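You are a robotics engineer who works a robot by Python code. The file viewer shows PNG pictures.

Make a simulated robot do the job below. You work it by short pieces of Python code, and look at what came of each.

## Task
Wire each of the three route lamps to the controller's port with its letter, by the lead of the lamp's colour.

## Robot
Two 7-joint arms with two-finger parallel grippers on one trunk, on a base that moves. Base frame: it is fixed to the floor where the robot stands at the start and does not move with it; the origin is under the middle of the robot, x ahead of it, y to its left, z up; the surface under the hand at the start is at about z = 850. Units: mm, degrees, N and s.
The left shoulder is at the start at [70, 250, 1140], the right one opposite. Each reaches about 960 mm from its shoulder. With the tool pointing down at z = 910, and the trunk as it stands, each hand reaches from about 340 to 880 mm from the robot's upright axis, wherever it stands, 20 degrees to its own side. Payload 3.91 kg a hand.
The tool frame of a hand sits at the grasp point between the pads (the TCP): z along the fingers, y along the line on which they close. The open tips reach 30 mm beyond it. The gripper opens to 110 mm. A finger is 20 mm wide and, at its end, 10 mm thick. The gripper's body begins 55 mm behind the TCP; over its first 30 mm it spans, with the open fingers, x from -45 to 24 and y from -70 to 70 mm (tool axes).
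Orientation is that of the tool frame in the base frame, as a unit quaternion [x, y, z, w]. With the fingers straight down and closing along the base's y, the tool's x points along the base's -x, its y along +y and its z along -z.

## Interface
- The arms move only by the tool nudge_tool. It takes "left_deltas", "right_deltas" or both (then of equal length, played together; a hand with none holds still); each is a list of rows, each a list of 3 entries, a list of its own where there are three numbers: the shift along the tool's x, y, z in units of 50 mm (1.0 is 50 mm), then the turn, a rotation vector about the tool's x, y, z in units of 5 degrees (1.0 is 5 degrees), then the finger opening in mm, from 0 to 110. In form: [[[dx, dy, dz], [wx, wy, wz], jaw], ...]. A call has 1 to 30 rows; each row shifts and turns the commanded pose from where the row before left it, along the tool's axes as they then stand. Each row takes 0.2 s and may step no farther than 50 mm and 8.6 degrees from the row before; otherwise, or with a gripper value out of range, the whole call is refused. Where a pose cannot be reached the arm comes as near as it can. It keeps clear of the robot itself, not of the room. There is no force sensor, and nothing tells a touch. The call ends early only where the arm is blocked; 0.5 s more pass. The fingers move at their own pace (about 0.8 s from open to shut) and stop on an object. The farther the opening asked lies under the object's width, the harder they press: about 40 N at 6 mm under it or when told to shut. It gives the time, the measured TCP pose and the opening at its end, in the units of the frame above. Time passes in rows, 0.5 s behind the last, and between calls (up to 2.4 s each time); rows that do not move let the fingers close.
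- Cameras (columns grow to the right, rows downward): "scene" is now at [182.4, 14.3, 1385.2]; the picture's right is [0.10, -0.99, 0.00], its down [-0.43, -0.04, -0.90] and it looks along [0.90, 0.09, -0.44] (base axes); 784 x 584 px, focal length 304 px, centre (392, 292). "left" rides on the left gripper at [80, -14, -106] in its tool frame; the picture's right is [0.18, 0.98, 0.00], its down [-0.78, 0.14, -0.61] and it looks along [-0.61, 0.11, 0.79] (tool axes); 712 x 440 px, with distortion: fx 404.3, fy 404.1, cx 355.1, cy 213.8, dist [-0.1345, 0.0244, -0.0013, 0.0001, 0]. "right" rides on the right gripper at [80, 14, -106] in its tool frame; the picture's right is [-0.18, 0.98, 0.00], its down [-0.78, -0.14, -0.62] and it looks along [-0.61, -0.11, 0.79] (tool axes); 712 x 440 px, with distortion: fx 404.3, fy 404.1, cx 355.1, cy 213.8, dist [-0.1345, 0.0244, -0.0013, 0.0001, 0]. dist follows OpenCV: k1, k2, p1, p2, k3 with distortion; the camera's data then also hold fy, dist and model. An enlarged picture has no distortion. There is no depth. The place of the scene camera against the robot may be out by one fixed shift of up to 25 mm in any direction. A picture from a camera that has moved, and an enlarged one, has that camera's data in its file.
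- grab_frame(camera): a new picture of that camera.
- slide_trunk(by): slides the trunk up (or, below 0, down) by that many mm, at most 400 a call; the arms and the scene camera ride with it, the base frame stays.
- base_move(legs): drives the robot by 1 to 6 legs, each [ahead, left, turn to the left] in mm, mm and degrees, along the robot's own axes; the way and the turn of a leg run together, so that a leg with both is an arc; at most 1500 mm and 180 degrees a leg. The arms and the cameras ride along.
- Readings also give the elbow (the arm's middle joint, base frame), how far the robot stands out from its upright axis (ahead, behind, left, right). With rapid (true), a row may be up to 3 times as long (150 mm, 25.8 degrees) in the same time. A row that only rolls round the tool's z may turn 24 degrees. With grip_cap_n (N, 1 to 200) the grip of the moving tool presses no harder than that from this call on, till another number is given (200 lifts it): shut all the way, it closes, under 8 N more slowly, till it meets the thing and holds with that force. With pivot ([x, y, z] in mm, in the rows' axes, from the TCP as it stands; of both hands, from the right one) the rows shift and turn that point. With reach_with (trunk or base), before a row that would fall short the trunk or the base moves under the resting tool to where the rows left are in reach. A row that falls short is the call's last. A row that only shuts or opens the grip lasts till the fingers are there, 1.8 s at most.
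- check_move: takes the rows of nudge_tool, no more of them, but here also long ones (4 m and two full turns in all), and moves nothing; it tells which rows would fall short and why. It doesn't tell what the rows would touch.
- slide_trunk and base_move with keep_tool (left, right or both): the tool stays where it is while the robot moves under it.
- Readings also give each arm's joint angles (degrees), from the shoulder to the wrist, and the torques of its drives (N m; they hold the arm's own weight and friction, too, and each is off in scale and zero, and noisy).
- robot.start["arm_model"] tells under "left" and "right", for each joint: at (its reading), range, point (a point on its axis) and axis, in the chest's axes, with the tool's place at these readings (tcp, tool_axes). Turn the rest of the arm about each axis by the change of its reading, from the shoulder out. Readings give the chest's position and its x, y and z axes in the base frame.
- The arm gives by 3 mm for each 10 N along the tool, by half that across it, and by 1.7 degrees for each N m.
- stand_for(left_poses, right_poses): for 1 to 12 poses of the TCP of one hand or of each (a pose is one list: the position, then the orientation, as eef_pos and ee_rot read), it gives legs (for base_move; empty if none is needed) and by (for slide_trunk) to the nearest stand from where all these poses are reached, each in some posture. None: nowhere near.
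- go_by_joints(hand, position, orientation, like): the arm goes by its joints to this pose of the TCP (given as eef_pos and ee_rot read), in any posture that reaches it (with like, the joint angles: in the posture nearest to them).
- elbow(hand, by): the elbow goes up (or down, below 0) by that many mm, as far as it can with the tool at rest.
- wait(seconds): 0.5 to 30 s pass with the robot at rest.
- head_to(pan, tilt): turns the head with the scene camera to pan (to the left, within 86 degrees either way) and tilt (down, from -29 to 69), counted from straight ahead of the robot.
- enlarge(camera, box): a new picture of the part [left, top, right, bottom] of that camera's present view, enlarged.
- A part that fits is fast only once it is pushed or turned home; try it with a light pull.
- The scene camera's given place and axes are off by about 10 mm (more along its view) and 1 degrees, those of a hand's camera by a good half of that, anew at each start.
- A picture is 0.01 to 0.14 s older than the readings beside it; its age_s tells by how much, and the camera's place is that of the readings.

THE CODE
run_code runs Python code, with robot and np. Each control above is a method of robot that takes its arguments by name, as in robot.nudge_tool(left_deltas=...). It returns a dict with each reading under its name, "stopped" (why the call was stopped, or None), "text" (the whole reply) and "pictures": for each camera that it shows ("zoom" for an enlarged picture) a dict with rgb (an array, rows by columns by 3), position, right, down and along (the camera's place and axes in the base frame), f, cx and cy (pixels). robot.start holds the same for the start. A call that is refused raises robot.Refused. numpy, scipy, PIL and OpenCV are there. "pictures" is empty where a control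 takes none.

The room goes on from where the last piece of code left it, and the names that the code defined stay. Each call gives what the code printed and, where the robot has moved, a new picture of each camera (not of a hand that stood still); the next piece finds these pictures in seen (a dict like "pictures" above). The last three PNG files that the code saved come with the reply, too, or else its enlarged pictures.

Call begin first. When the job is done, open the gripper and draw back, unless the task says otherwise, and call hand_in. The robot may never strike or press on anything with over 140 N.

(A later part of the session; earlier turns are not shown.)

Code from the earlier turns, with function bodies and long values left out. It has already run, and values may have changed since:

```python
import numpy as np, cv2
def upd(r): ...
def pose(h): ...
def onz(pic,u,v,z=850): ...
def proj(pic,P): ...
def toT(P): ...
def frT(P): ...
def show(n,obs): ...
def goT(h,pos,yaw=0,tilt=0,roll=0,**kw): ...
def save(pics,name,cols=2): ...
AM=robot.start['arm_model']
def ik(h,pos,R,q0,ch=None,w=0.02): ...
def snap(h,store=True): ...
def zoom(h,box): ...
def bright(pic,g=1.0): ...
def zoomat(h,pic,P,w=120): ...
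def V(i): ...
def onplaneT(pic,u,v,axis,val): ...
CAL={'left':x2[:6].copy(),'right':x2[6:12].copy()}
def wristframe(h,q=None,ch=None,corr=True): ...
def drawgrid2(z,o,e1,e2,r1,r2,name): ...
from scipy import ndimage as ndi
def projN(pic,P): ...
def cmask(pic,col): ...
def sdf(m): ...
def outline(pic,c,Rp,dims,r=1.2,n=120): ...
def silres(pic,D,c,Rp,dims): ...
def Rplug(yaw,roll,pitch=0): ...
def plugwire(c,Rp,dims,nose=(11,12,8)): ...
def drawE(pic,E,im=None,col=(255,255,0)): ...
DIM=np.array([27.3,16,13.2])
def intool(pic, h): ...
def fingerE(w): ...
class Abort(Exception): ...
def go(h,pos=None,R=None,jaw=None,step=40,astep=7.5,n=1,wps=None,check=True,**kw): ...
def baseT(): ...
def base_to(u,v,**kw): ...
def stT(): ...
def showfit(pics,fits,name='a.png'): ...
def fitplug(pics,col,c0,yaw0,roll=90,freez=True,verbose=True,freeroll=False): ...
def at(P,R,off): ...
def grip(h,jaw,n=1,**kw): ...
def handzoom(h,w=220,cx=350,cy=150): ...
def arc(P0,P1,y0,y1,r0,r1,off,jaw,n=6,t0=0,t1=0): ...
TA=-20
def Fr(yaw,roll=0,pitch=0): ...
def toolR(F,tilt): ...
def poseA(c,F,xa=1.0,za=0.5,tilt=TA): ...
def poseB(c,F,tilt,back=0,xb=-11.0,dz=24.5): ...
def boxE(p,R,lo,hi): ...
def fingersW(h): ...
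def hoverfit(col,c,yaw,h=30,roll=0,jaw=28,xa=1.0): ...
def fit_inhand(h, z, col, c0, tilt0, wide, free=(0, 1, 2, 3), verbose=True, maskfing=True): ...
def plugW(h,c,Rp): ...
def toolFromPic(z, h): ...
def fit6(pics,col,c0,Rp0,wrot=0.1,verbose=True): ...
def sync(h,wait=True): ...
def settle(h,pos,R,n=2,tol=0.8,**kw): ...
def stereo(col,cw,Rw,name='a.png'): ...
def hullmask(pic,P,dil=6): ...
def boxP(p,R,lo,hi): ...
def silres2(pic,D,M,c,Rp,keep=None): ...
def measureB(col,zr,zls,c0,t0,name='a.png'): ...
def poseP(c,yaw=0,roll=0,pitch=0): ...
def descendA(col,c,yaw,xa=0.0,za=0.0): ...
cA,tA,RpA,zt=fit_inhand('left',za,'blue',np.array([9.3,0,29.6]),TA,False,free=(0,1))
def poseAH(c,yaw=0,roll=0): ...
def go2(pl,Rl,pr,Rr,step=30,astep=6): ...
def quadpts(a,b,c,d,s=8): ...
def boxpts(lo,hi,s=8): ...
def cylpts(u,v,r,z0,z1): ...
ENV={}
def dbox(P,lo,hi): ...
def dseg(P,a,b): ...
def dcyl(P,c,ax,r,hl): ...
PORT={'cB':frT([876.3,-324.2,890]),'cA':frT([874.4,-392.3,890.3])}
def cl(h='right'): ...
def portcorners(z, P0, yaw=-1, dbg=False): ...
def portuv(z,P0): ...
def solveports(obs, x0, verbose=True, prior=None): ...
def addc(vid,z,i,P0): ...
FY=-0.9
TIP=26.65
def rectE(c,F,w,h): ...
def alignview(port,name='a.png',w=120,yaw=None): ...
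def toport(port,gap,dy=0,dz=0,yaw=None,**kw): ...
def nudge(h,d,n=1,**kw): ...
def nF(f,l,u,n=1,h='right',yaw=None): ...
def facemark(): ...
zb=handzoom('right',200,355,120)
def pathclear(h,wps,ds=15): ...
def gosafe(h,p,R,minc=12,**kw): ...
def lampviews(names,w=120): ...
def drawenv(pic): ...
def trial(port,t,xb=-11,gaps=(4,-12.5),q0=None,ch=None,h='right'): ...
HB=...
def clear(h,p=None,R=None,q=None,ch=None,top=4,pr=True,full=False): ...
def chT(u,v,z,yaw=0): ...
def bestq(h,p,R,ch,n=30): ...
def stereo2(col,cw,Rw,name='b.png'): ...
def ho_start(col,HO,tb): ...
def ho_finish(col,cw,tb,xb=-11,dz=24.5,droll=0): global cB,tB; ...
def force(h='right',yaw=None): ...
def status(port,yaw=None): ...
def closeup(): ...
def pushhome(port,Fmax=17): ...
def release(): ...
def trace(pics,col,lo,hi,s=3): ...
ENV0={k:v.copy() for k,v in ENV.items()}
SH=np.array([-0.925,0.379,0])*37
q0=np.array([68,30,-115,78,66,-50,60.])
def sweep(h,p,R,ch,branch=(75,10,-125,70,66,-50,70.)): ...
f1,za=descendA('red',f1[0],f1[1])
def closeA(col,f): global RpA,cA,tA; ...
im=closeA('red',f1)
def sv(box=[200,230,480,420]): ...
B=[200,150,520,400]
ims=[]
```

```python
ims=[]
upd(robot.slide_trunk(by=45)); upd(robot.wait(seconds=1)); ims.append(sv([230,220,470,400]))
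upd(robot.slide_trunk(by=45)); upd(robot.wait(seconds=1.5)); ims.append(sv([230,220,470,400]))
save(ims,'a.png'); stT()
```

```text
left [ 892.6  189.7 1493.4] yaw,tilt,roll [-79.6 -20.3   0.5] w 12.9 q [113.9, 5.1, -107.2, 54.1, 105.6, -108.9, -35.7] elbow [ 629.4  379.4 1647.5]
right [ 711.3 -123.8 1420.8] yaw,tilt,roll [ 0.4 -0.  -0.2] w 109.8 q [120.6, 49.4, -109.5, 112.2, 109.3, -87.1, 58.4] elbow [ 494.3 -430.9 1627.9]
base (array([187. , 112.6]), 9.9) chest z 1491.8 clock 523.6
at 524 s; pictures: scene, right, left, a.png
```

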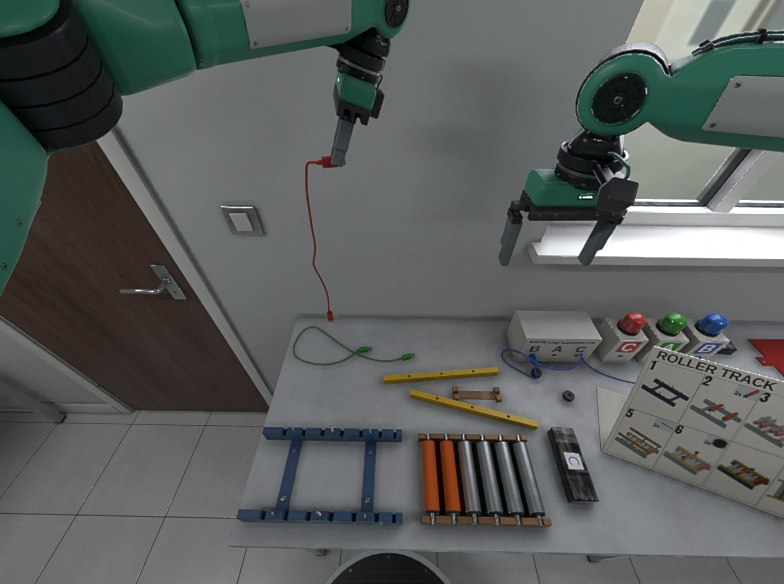

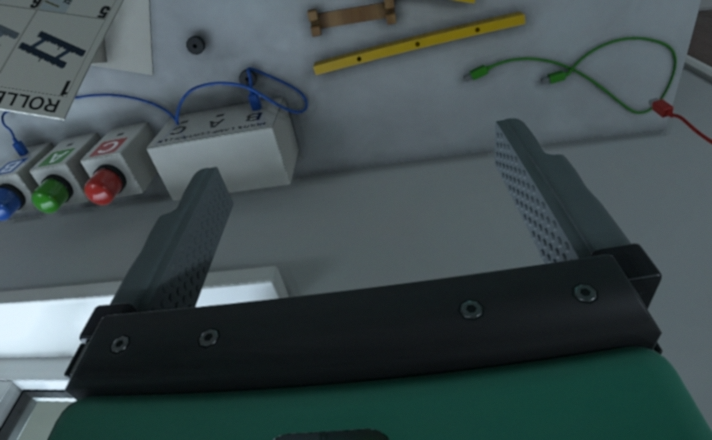

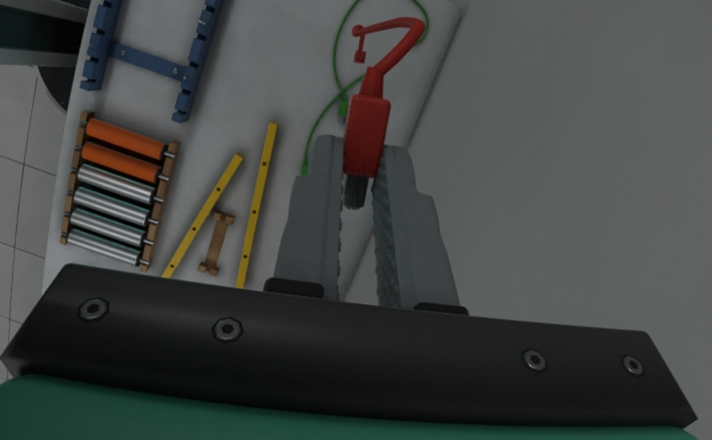

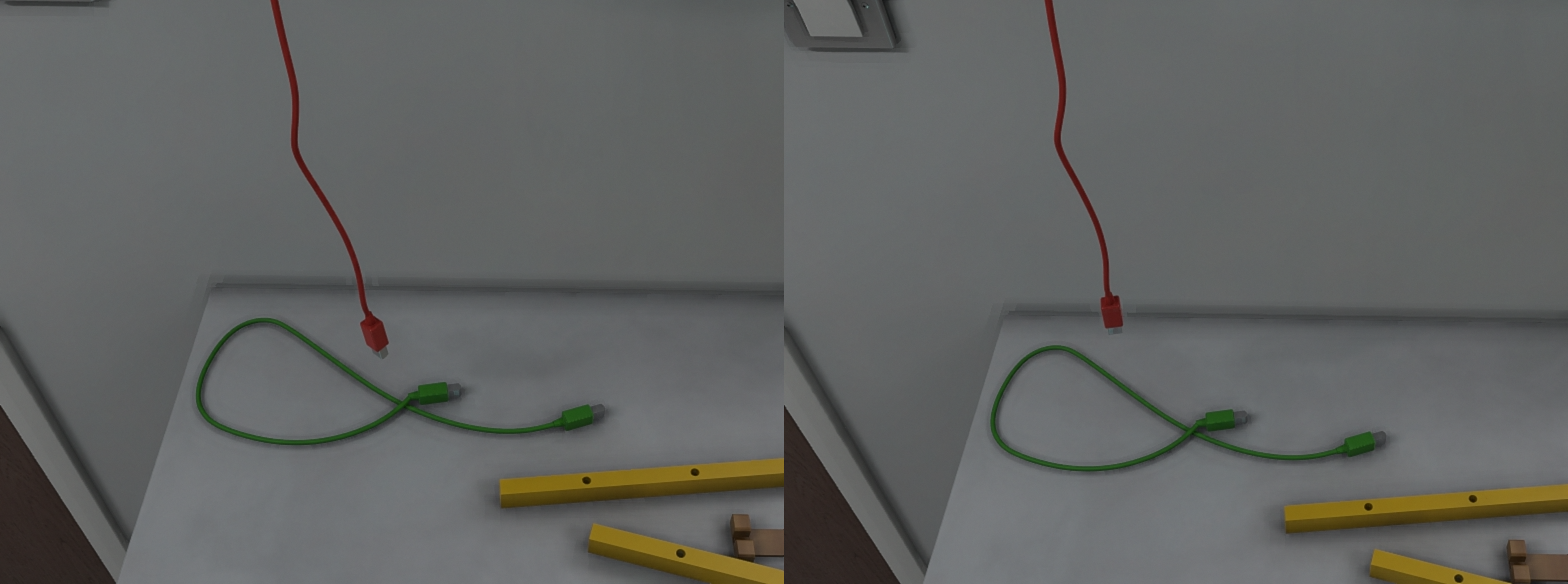

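```python
go('left',*poseAH(frT([870,190,1465]),-30,-20),step=20,astep=4)
HO=frT([870,150,1470]); TB=7
cw,Rw,dr=ho_start('red',HO,TB); stT()
```

```text
stereo d [0.  0.1 0.4] rot [-1.7 -0.4  0.5] in right [-11.8   0.9  46.3] in left [10.6 -0.  29.7]
left [ 889.7  170.  1487.9] yaw,tilt,roll [ -0.4 -19.8 -44.7] w 12.9 q [99.4, 20.6, -88.1, 54.5, 141.5, -91.0, 30.3] elbow [ 635.6  486.  1556.5]
right [ 850.9  120.6 1499.8] yaw,tilt,roll [-0.3  6.9 44.8] w 31.6 q [106.6, 28.8, -93.7, 85.6, 124.1, -54.3, 54.2] elbow [ 605.3 -310.7 1595.1]
base (array([187. , 112.6]), 9.9) chest z 1494.3 clock 537.8
at 538 s; pictures: scene, right, left, b.png
```

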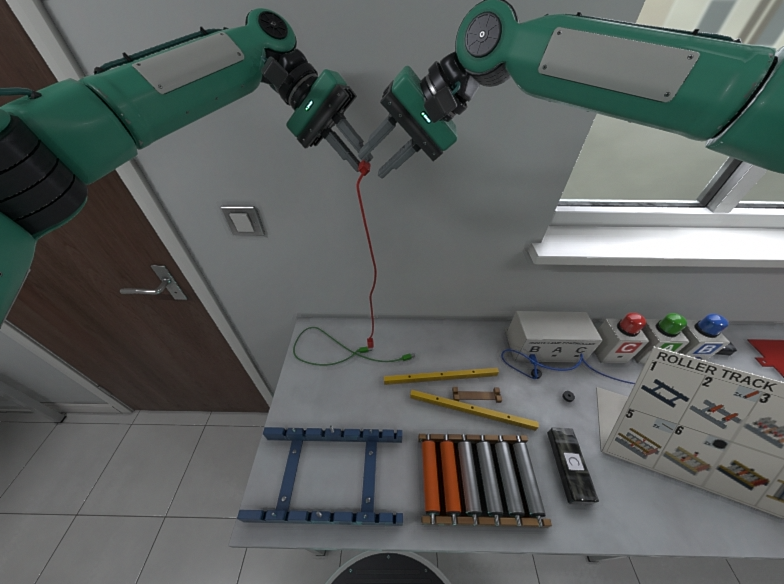

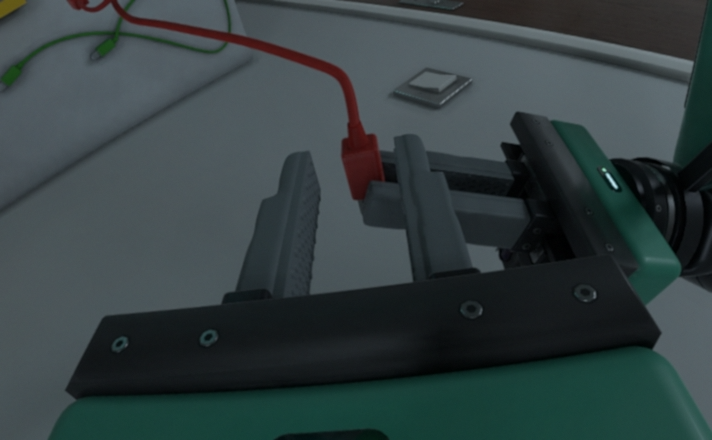

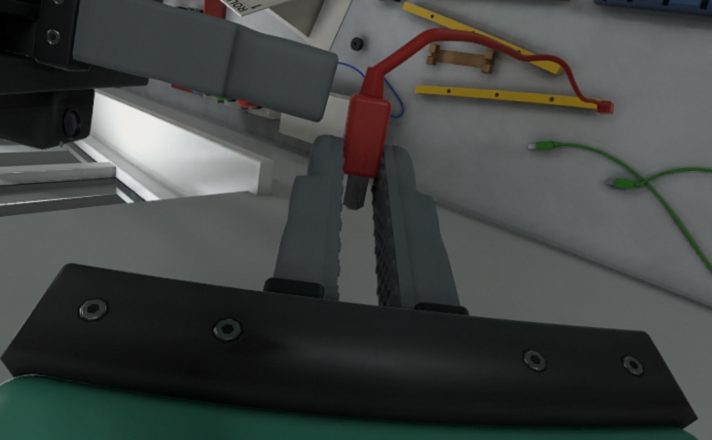

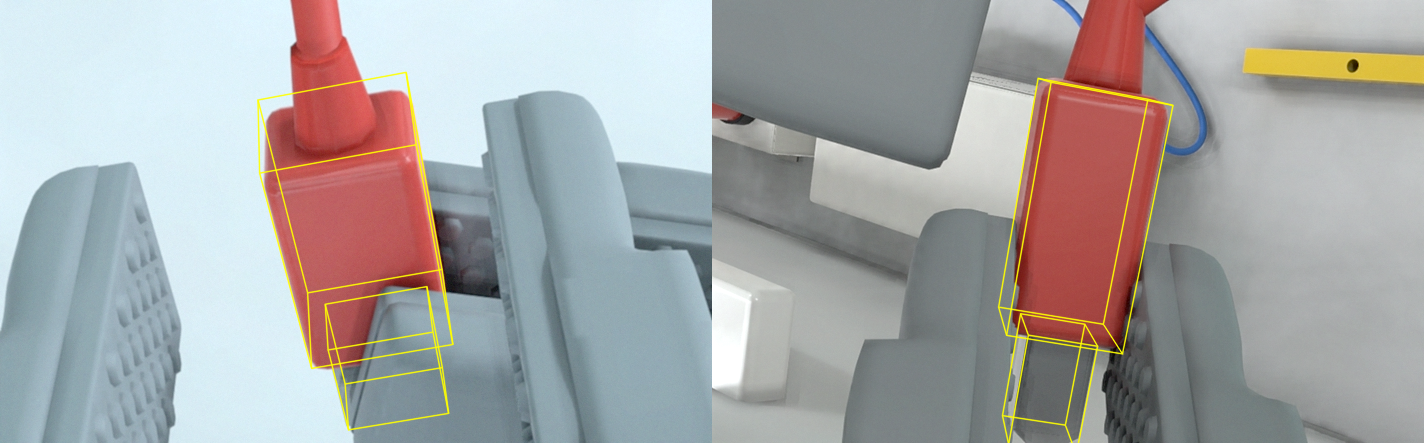

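```python
ho_finish('red',cw+Fr(0).apply([0.5,0,0.3]),TB)
```

```text
right width 15.2
14.8
plug in right [-10.1  -0.1  23.4] tilt 7.4 med 0.15
at 549 s; pictures: scene, right, left, b.png, a.png
```

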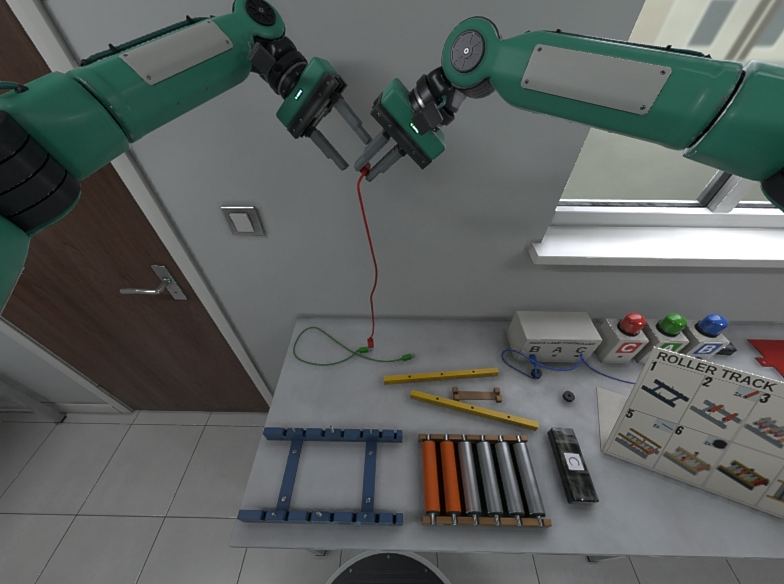

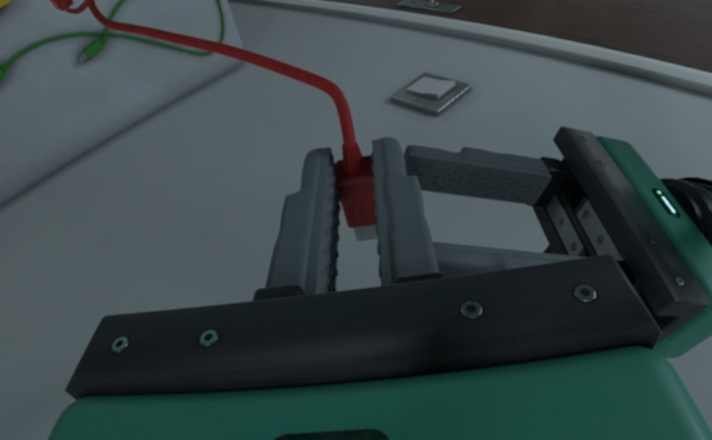

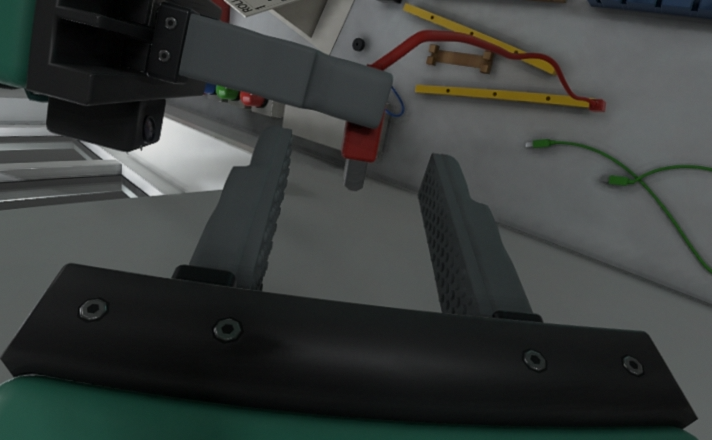

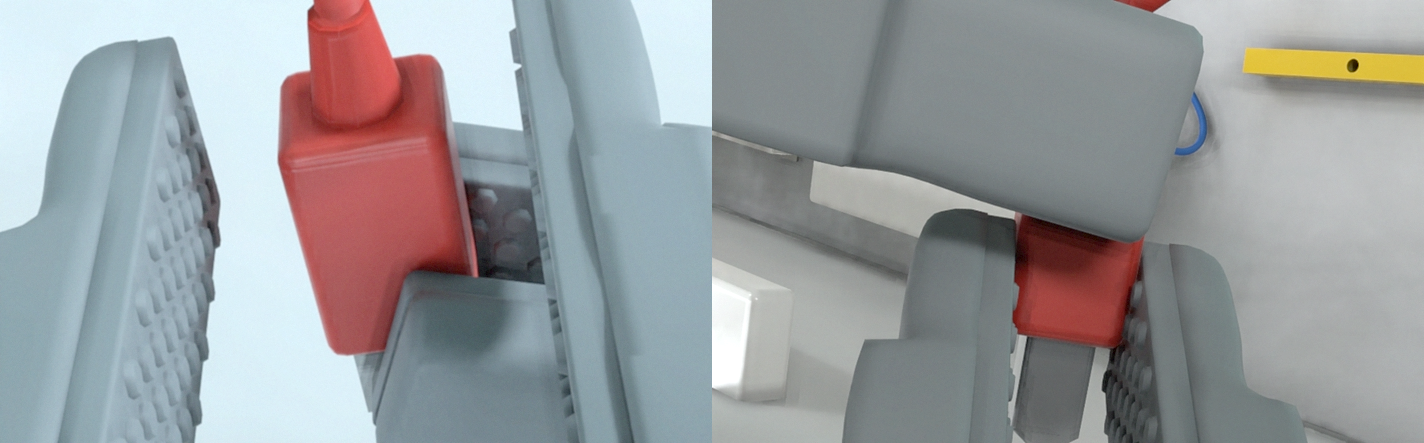

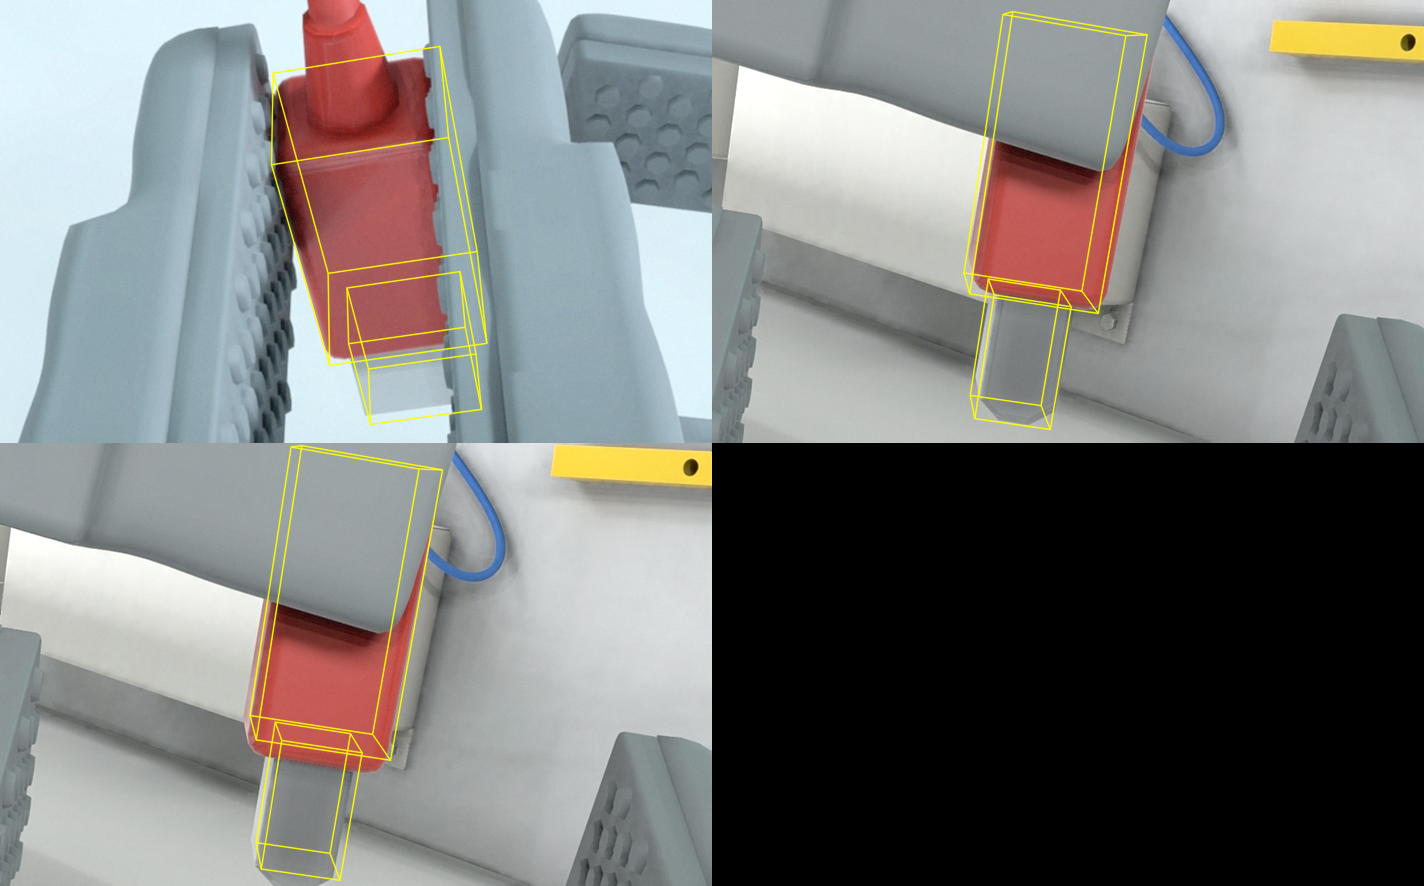

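```python
cB=np.array([-10.1,-0.4,23.7]); tB=7.4
for gap in(4,-12.5): clear('right',*poseP(PORT['lC']+Fr(FY).apply([-TIP-gap,0,0]),FY),q=ik('right',*poseP(PORT['lC']+Fr(FY).apply([-TIP-gap,0,0]),FY),q0,chT(235,-440,1500))[0],ch=chT(235,-440,1500))
p,R=pose('left'); go('left',p+R.apply([-5,0,-50]),R)
goT('left',[800,350,1350],0,-10,0,jaw=110)
go('right',*poseP(frT([940,-70,1470]),-70),step=15,astep=4)
upd(robot.wait(seconds=3))
goT('left',[820,150,1150],-50,20,0)
pl_=sync('left'); sc=robot.grab_frame(camera='scene')['pictures']['scene']; stT()
```

```text
right [(11, 'cam', 'rib1'), (15, 'sidebox', 'lampC'), (26, 'body', 'lampC'), (26, 'body', 'lampA')] q [64, 23, -113, 71, 66, -49, 65]
right [(5, 'sidebox', 'lampC'), (10, 'body', 'lampC'), (10, 'body', 'lampA'), (13, 'fingers', 'lampC')] q [64, 22, -113, 68, 68, -49, 62]
left [ 822.5  151.  1149. ] yaw,tilt,roll [-50.6  20.3   0. ] w 110.0 q [87.9, 24.4, -111.7, 91.8, 78.7, -48.3, 22.5] elbow [ 629.6  511.6 1472.3]
right [ 934.4  -55.5 1492.4] yaw,tilt,roll [-70.    7.5  -0.3] w 14.8 q [120.2, 14.8, -121.9, 57.0, 119.3, -90.2, 103.5] elbow [ 598.9 -221.5 1679.9]
base (array([187. , 112.6]), 9.9) chest z 1494.2 clock 562.9
at 563 s; pictures: scene, right, left
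```

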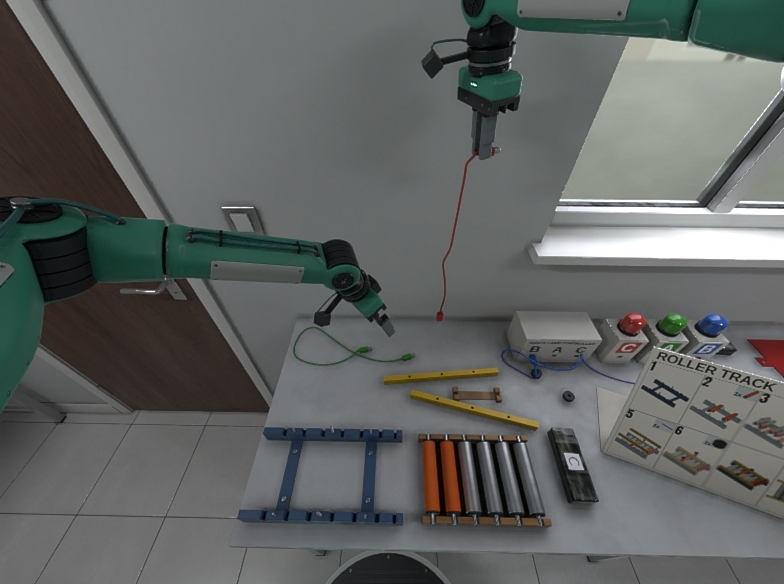

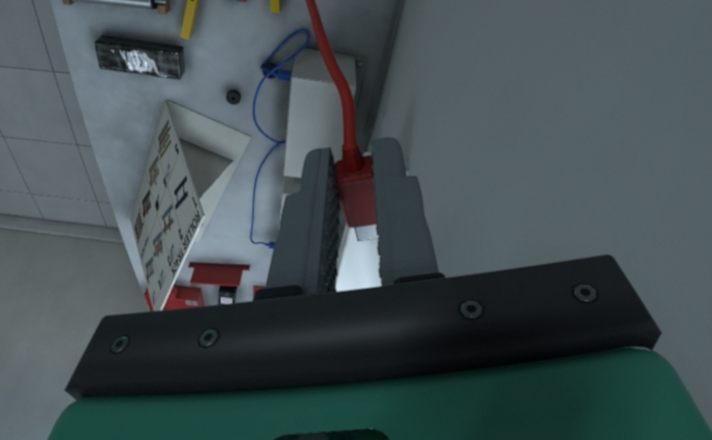

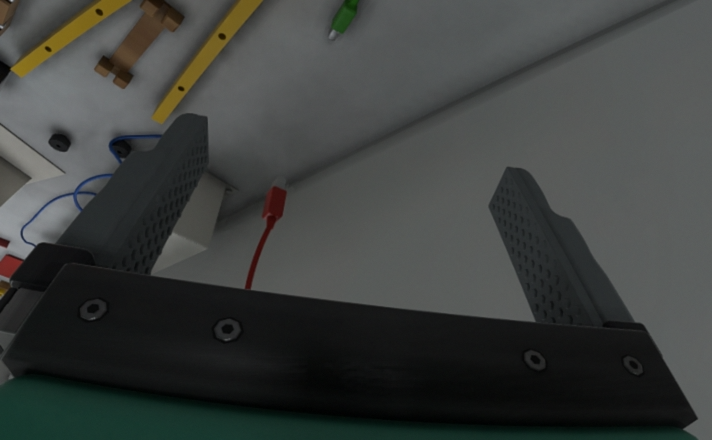

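```python
Pf=show('free plug',[(sc,440,317),(pl_,274,202)]); u,v,zf=toT(Pf)
dz=zf-878
du=np.clip(950-u,-20,20)
go('right',*poseP(frT([940+du,-70,1470-dz+3]),-70),step=10)
go('right',*poseP(frT([935+du,-130,1470-dz-25]),-70),step=10)
go('right',*poseP(frT([920+du,-220,1470-dz-110]),-70),step=12)
go('right',*poseP(frT([900,-250,1470-dz-190]),-70),step=12)
cl(); pl_=sync('left'); stT()
```

```text
free plug T [ 907.9  -21.3 1036.6] base [ 897.8  136.7 1036.6] res [3.8 3.8]
right [(53, 'body', 'sill'), (76, 'sidebox', 'sill'), (86, 'fingers', 'sill'), (88, 'body', 'wall')] q [94, 37, -123, 72, 96, -64, 104]
left [ 822.4  150.2 1148.7] yaw,tilt,roll [-50.4  20.1  -0. ] w 110.0 q [88.2, 24.5, -111.6, 91.9, 79.0, -48.6, 22.4] elbow [ 629.6  510.6 1471.2]
right [ 896.2 -237.  1142.1] yaw,tilt,roll [-70.    7.1   0.1] w 14.8 q [93.9, 37.1, -123.0, 71.8, 95.9, -63.5, 104.0] elbow [ 586.  -366.6 1500.2]
base (array([187. , 112.6]), 9.9) chest z 1491.9 clock 575.3
at 575 s; pictures: scene, right
```

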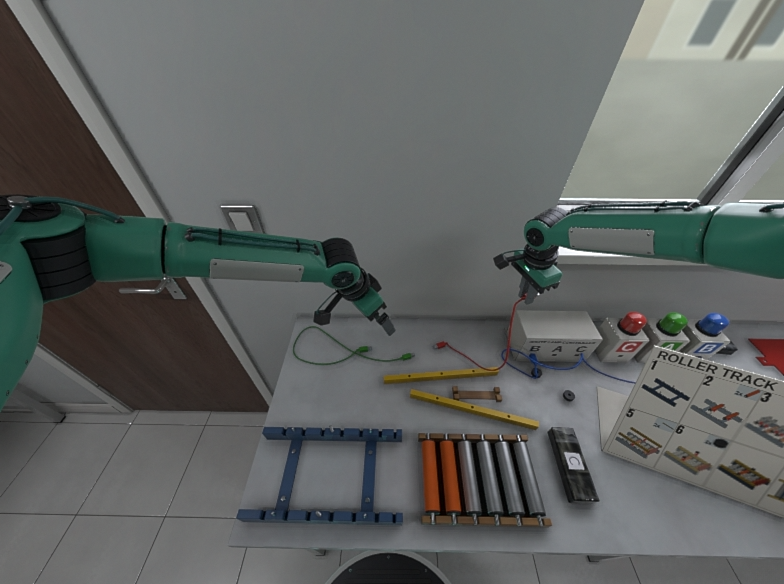

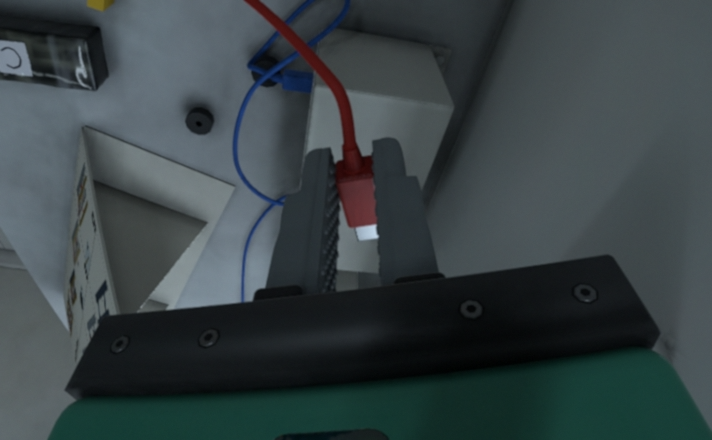

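```python
c0=onz(seen['scene'],442,344,858); print(toT(c0))
goT('left',[850,20,1020],-10,5,0)
Xa=sync('left')
def blob(pic,col,P,rad=60):
    m=ndi.binary_opening(cmask(pic,col),iterations=int(max(2,3.6*pic['f']/np.linalg.norm(P-pic['position']))))
    lab,n=ndi.label(m); uv=proj(pic,P); best=None
    for k in range(1,n+1):
        cy,cx=ndi.center_of_mass(lab==k); d=np.hypot(cx-uv[0],cy-uv[1])
        if best is None or d<best[0]: best=(d,cx+.5,cy+.5)
    return onz(pic,best[1],best[2],858)
c0=blob(Xa,'red',c0); print(toT(c0))
za=zoomat('left',Xa,c0,170)
goT('left',[930,0,1000],70,-20,0,jaw=70)
Xb=sync('left'); zb=zoomat('left',Xb,c0,170)
save([bright(za),bright(zb)],'a.png'); stT()
```

```text
[943.6 -52.  858. ]
[932.7 -64.9 858. ]
Traceback (most recent call last):
  File "code100", line 14, in <module>
    goT('left',[930,0,1000],70,-20,0,jaw=70)
    ~~~^^^^^^^^^^^^^^^^^^^^^^^^^^^^^^^^^^^^^
  File "code9", line 10, in goT
    def goT(h,pos,yaw=0,tilt=0,roll=0,**kw): return go(h,frT(pos),RdT(yaw,tilt,roll),**kw)
                                                    ~~^^^^^^^^^^^^^^^^^^^^^^^^^^^^^^^^^^^^
  File "code32", line 11, in go
    if 'every row is in reach' not in t: raise Abort(h+': '+t)
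                                         ^^^^^^^^^^^^^^^^^^^^^
Abort: left: left hand would fall short: row 6, 7, 8, 9, 10, 11, 12 (row 6: joint 2 at its end (1 is at the shoulder); short by 8.0 mm and 7.0 degrees; the last pose is in reach with the trunk moved by -150.0 mm; with reach_with the robot looks for a place from which the rows are in reach)
at 578 s; pictures: scene, left, 983_zoom.png
```

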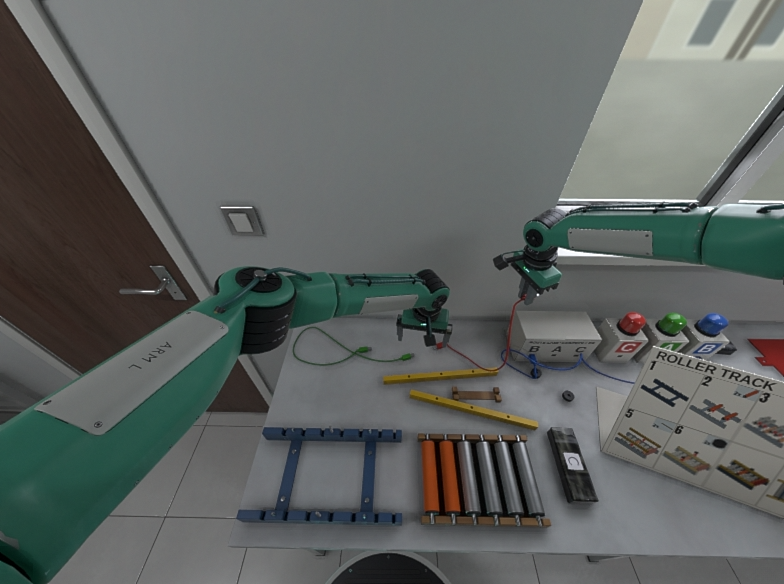

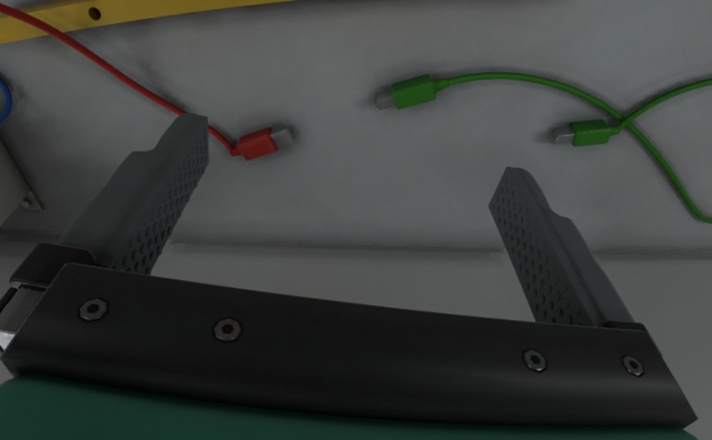

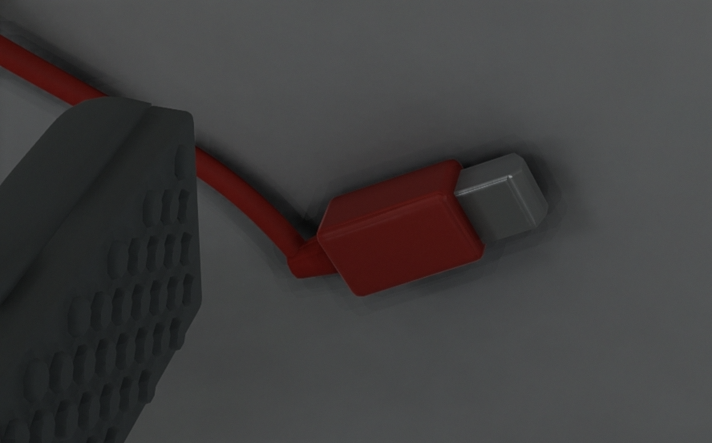

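```python
for roll,zc in((0,857.6),(90,859)):
    c=c0.copy(); c[2]=zc
    f=fitplug([za],'red',c,115,roll=roll,freez=False)
base_to(200,-110,keep_tool='both')
upd(robot.slide_trunk(by=-120,keep_tool='both'))
stT()
goT('left',[925,-30,1000],75,-5,0,jaw=70)
Xb=sync('left'); zb=zoomat('left',Xb,c0,170)
c=c0.copy(); c[2]=857.6
f=fitplug([za,zb],'red',c,115,roll=0,freez=True,freeroll=True)
showfit([za,zb],[f]); stT()
```

```text
red [932.9 -57.7 857.6] yaw 110.6 droll,pitch [0. 0.] med 0.15
red [932.3 -58.2 859. ] yaw 107.0 droll,pitch [0. 0.] med 0.75
base (array([ 202.3, -111.6]), 9.8)
left [ 851.    17.1 1022.4] yaw,tilt,roll [-9.9  4.8  0.2] w 110.0 q [88.9, 26.7, -112.2, 85.7, 86.3, -64.2, 51.1] elbow [ 641.2  303.2 1358.5]
right [ 895.9 -240.1 1143.5] yaw,tilt,roll [-70.1   7.    0.2] w 14.8 q [102.2, 20.1, -116.0, 76.9, 100.4, -75.6, 123.3] elbow [ 644.4 -482.6 1447.2]
base (array([ 202.3, -111.5]), 9.8) chest z 1372.3 clock 585.2
red [931.5 -56.8 859.6] yaw 110.2 droll,pitch [-1.2 -0.9] med 0.15
left [925.  -30.2 998.7] yaw,tilt,roll [74.7 -5.1  0.2] w 70.0 q [82.9, 13.8, -107.2, 57.7, 98.9, -67.9, 117.7] elbow [ 662.   215.6 1314.4]
right [ 896.2 -239.7 1142.9] yaw,tilt,roll [-70.1   7.    0.2] w 14.8 q [102.3, 20.2, -115.9, 77.0, 100.5, -75.7, 123.3] elbow [ 645.  -480.9 1444.2]
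base (array([ 202.3, -111.5]), 9.8) chest z 1369.5 clock 588.7
at 589 s; pictures: scene, left, a.png
```

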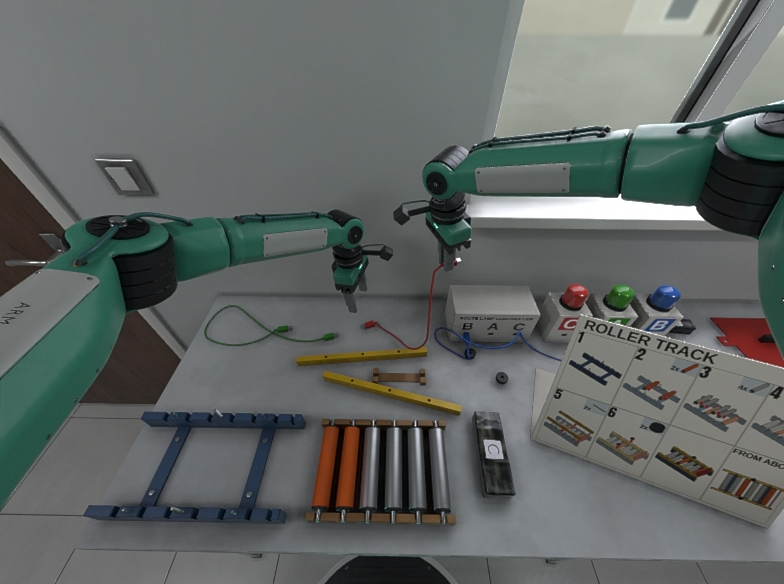

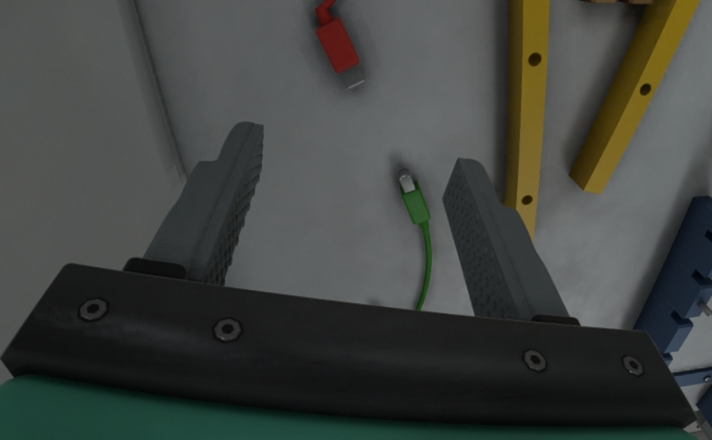

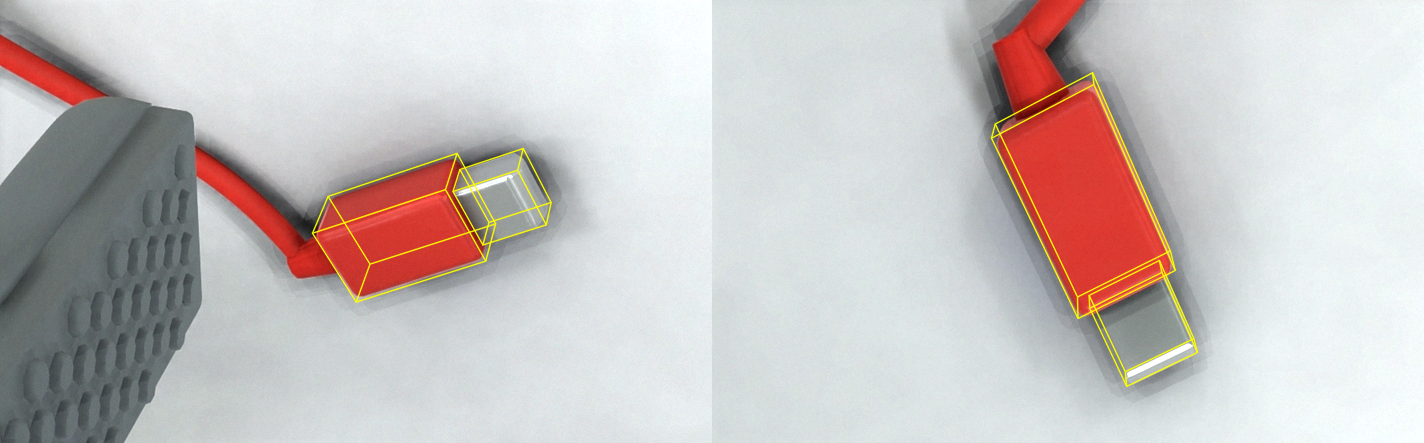

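```python
def setboard(sh):
    for k in('board','rib1','rib2'): ENV[k]=ENV0[k]+np.array([sh[0],sh[1],0])
for sh in((SH[0],SH[1]),(-25,-32),(-38,-15)):
    setboard(sh); print(sh)
    for t in(7,4): trial(PORT['cC'],t,q0=np.array([70,10,-120,60,78,-50,66.]),ch=chT(235,-440,1500),h='left')
setboard(SH)
```

```text
(np.float64(-34.225), np.float64(14.023))
t 7 gap 4 e 0.0 left [(1, 'cam', 'board'), (5, 'wrist', 'board'), (15, 'camarm', 'board'), (17, 'sidebox', 'ctl')] q [66, 1, -120, 57, 76, -50, 69]
t 7 gap -12.5 e 0.0 left [(10, 'body', 'ctl'), (14, 'sidebox', 'ctl'), (14, 'fingers', 'ctl'), (15, 'cam', 'board')] q [66, 0, -119, 53, 78, -50, 65]
t 4 gap 4 e 0.0 left [(4, 'cam', 'board'), (14, 'sidebox', 'ctl'), (16, 'wrist', 'board'), (20, 'camarm', 'board')] q [66, 0, -119, 54, 80, -51, 64]
t 4 gap -12.5 e 0.0 left [(6, 'body', 'ctl'), (12, 'sidebox', 'ctl'), (14, 'fingers', 'ctl'), (18, 'cam', 'board')] q [65, -1, -118, 50, 82, -52, 60]
(-25, -32)
t 7 gap 4 e 0.0 left [(17, 'sidebox', 'ctl'), (21, 'cam', 'board'), (26, 'body', 'ctl'), (31, 'fingers', 'ctl')] q [66, 1, -120, 57, 76, -50, 69]
t 7 gap -12.5 e 0.0 left [(10, 'body', 'ctl'), (14, 'sidebox', 'ctl'), (14, 'fingers', 'ctl'), (24, 'cam', 'board')] q [66, 0, -119, 53, 78, -50, 65]
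t 4 gap 4 e 0.0 left [(14, 'sidebox', 'ctl'), (22, 'body', 'ctl'), (22, 'cam', 'board'), (31, 'fingers', 'ctl')] q [66, 0, -119, 54, 80, -51, 64]
t 4 gap -12.5 e 0.0 left [(6, 'body', 'ctl'), (12, 'sidebox', 'ctl'), (14, 'fingers', 'ctl'), (22, 'body', 'lampC')] q [65, -1, -118, 50, 82, -52, 60]
(-38, -15)
t 7 gap 4 e 0.0 left [(9, 'cam', 'board'), (17, 'sidebox', 'ctl'), (26, 'wrist', 'board'), (26, 'body', 'ctl')] q [66, 1, -120, 57, 76, -50, 69]
t 7 gap -12.5 e 0.0 left [(10, 'body', 'ctl'), (14, 'sidebox', 'ctl'), (14, 'fingers', 'ctl'), (23, 'cam', 'board')] q [66, 0, -119, 53, 78, -50, 65]
t 4 gap 4 e 0.0 left [(12, 'cam', 'board'), (14, 'sidebox', 'ctl'), (22, 'body', 'ctl'), (31, 'fingers', 'ctl')] q [66, 0, -119, 54, 80, -51, 64]
t 4 gap -12.5 e 0.0 left [(6, 'body', 'ctl'), (12, 'sidebox', 'ctl'), (14, 'fingers', 'ctl'), (22, 'body', 'lampC')] q [65, -1, -118, 50, 82, -52, 60]
at 589 s; pictures: none, as the robot has not moved
```

```python
print(HB); print(list(ENV.keys())); print(CAL)
stT()
pl=snap('left',False); ps=snap('scene'); pr=snap('right',False)
save([ps['rgb']],'a.png',1); save([bright(pl,.8),bright(pr,.8)],'b.png')
```

```text
{'fingers': ([-10, -22, -55], [10, 22, 30]), 'body': ([-24, -70, -110], [24, 70, -55]), 'sidebox': ([-46, -20, -112], [-24, 20, -66]), 'camarm': ([0, -14, -136], [80, 14, -122])}
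['board', 'rib1', 'rib2', 'ctl', 'lampC', 'lampA', 'lampB', 'sill', 'wall', 'rail', 'pin', 'bars']
{'left': array([-2.3,  0.5,  4.9,  0.1,  0.3, -0.2]), 'right': array([-0.1, -0.2, -4.8, -0.4, -0.1,  0.1])}
left [925.  -30.2 998.7] yaw,tilt,roll [74.7 -5.1  0.2] w 70.0 q [82.9, 13.8, -107.2, 57.7, 98.9, -67.9, 117.7] elbow [ 662.   215.6 1314.4]
right [ 896.2 -239.7 1142.9] yaw,tilt,roll [-70.1   7.    0.2] w 14.8 q [102.3, 20.2, -115.9, 77.0, 100.5, -75.7, 123.3] elbow [ 645.  -480.9 1444.2]
base (array([ 202.3, -111.5]), 9.8) chest z 1369.5 clock 588.7
at 590 s; pictures: scene, a.png, b.png
```

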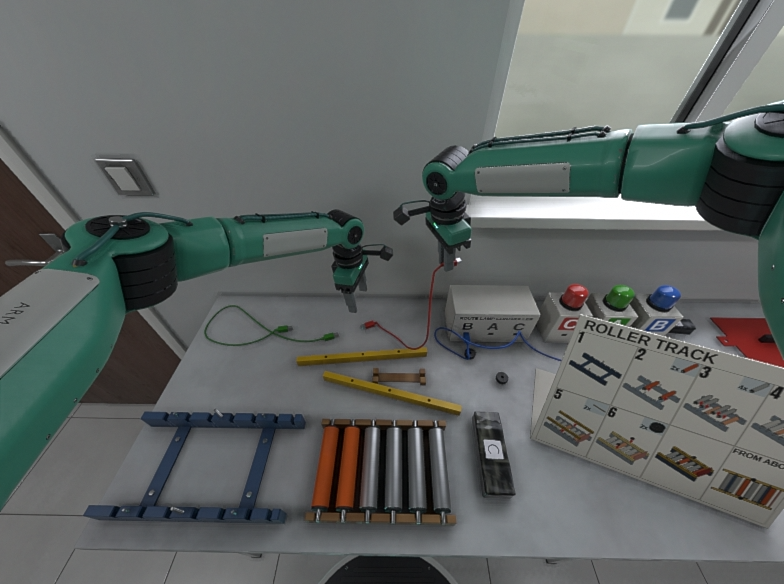

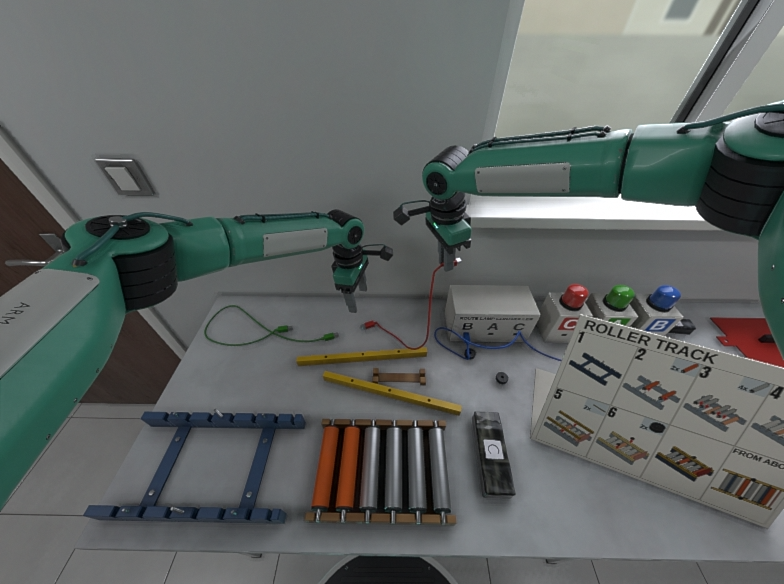

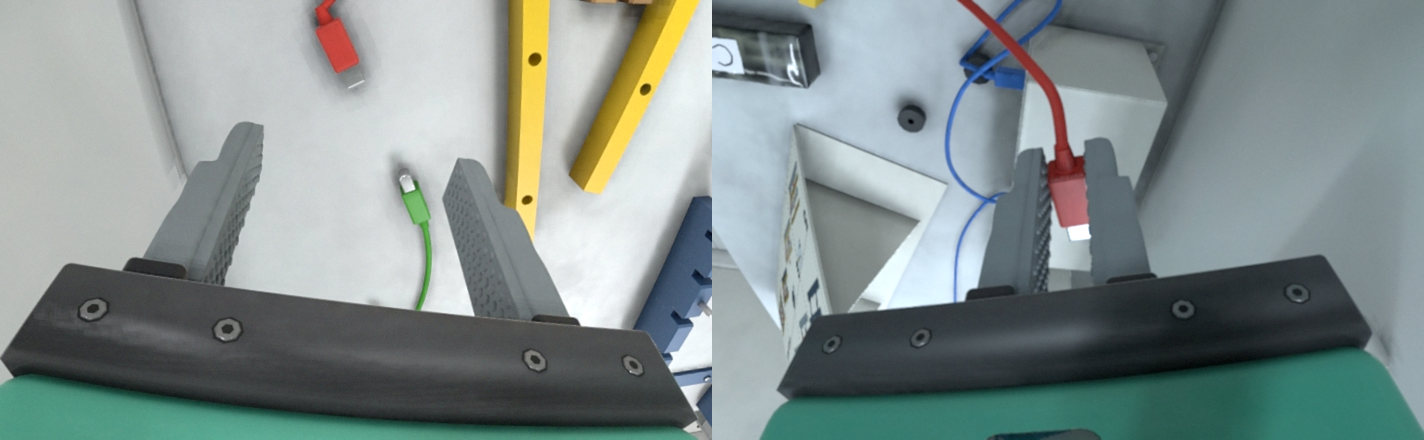

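```python
print(AM['left']['range'])
c=frT([932.5,-57.3,857.6]); yw=110.4
p,R=poseB(c,Fr(yw),7,xb=-11,dz=25.3)
pathclear('left',[(p+[0,0,70],R),(p,R)])
gosafe('left',p+[0,0,70],R,jaw=40)
go('left',p+[0,0,35],R,step=15)
pic=sync('left'); z=zoomat('left',pic,c,200)
fR2=fitplug([z],'red',c,yw,roll=0,freez=False)
showfit([z],[fR2]); stT()
```

```text
[[-66.0, 170.0], [-23.0, 147.0], [-147.0, 147.0], [2.0, 144.0], [-164.0, 164.0], [-115.0, 115.0], [-172.0, 172.0]]
worst at [937.4 -70.5 917.7] left [(40, 'body', 'wall'), (46, 'cam', 'wall'), (53, 'fingers', 'bars')] q [74, -5, -113, 28, 97, -72, 146]
worst at [937.4 -70.5 952.7] left [(41, 'body', 'wall'), (46, 'cam', 'wall'), (59, 'wrist', 'wall')] q [78, -2, -112, 36, 97, -73, 150]
left [(42, 'body', 'wall'), (47, 'cam', 'wall'), (59, 'wrist', 'wall')] q [78, -1, -112, 38, 97, -73, 151]
red [931.8 -55.8 857.6] yaw 111.0 droll,pitch [0. 0.] med 0.12
left [938.1 -70.  916.9] yaw,tilt,roll [110.5   7.1  -0.1] w 40.1 q [74.2, -4.3, -111.7, 30.1, 95.4, -71.9, 147.7] elbow [ 651.4   89.  1252. ]
right [ 896.1 -240.1 1142.9] yaw,tilt,roll [-70.1   7.    0.2] w 14.8 q [102.3, 20.2, -115.9, 77.0, 100.4, -75.7, 123.3] elbow [ 645.5 -482.1 1447.5]
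base (array([ 202.3, -111.5]), 9.8) chest z 1371.1 clock 594.1
at 594 s; pictures: scene, left, a.png
```

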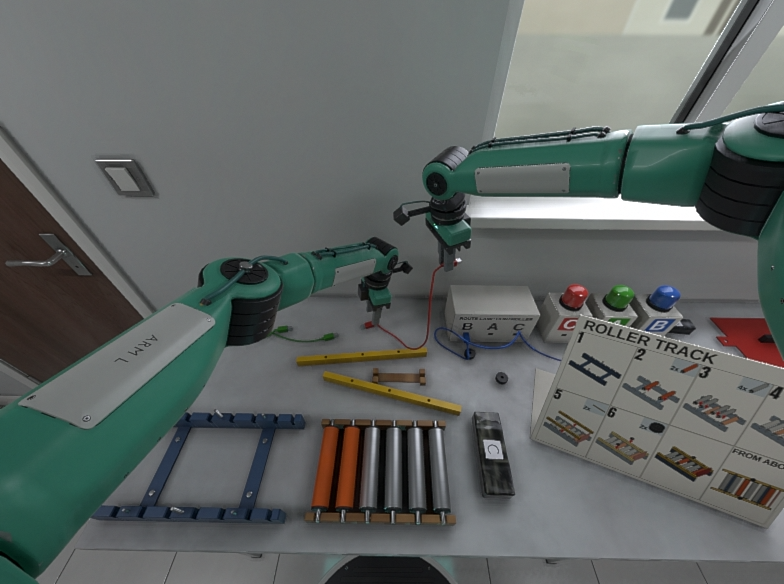

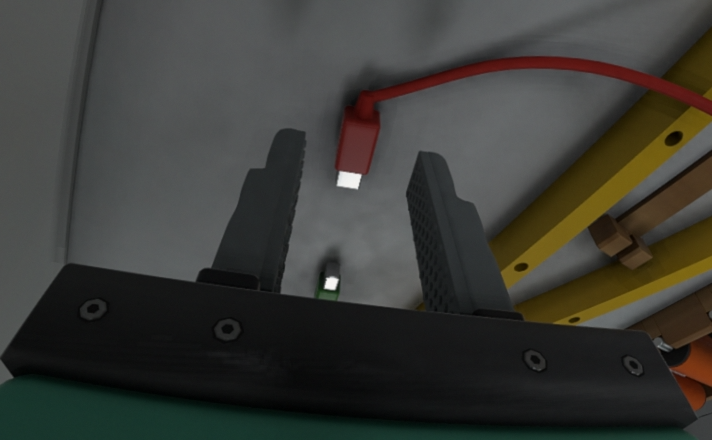

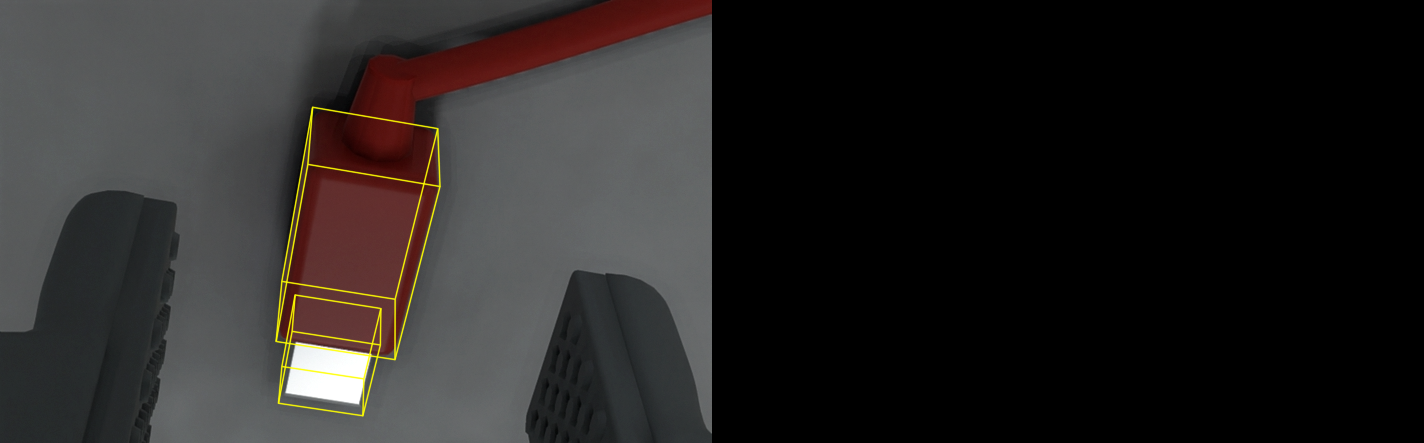

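```python
c,yw=fR2[0],fR2[1]
p,R=poseB(c,Fr(yw),7,xb=-9.5,dz=25.3)
go('left',p+[0,0,14],R,jaw=30,step=10)
print(settle('left',p+[0,0,1],R,step=6))
z=handzoom('left',170,345,185)
fR2=fitplug([z],'red',c,yw,roll=0,freez=False)
pl,Rl=toolFromPic(z,'left'); print('in left',Rl.inv().apply(fR2[0]-pl))
showfit([z],[fR2]); stT()
```

```text
[-0.5 -0.8 -0.7]
red [931.6 -56.8 857.6] yaw 111.1 droll,pitch [0. 0.] med 0.11
in left [-9.1 -0.4 26.6]
left [935.6 -68.2 883. ] yaw,tilt,roll [111.6   6.6  -0.1] w 29.9 q [70.1, -7.0, -110.7, 22.6, 94.5, -69.9, 144.8] elbow [ 641.9   72.6 1233.5]
right [ 896.3 -239.8 1142.6] yaw,tilt,roll [-70.1   7.    0.2] w 14.8 q [102.3, 20.2, -115.9, 77.0, 100.4, -75.7, 123.3] elbow [ 645.5 -482.1 1447.5]
base (array([ 202.3, -111.5]), 9.8) chest z 1370.1 clock 598.3
at 598 s; pictures: scene, left, a.png
```

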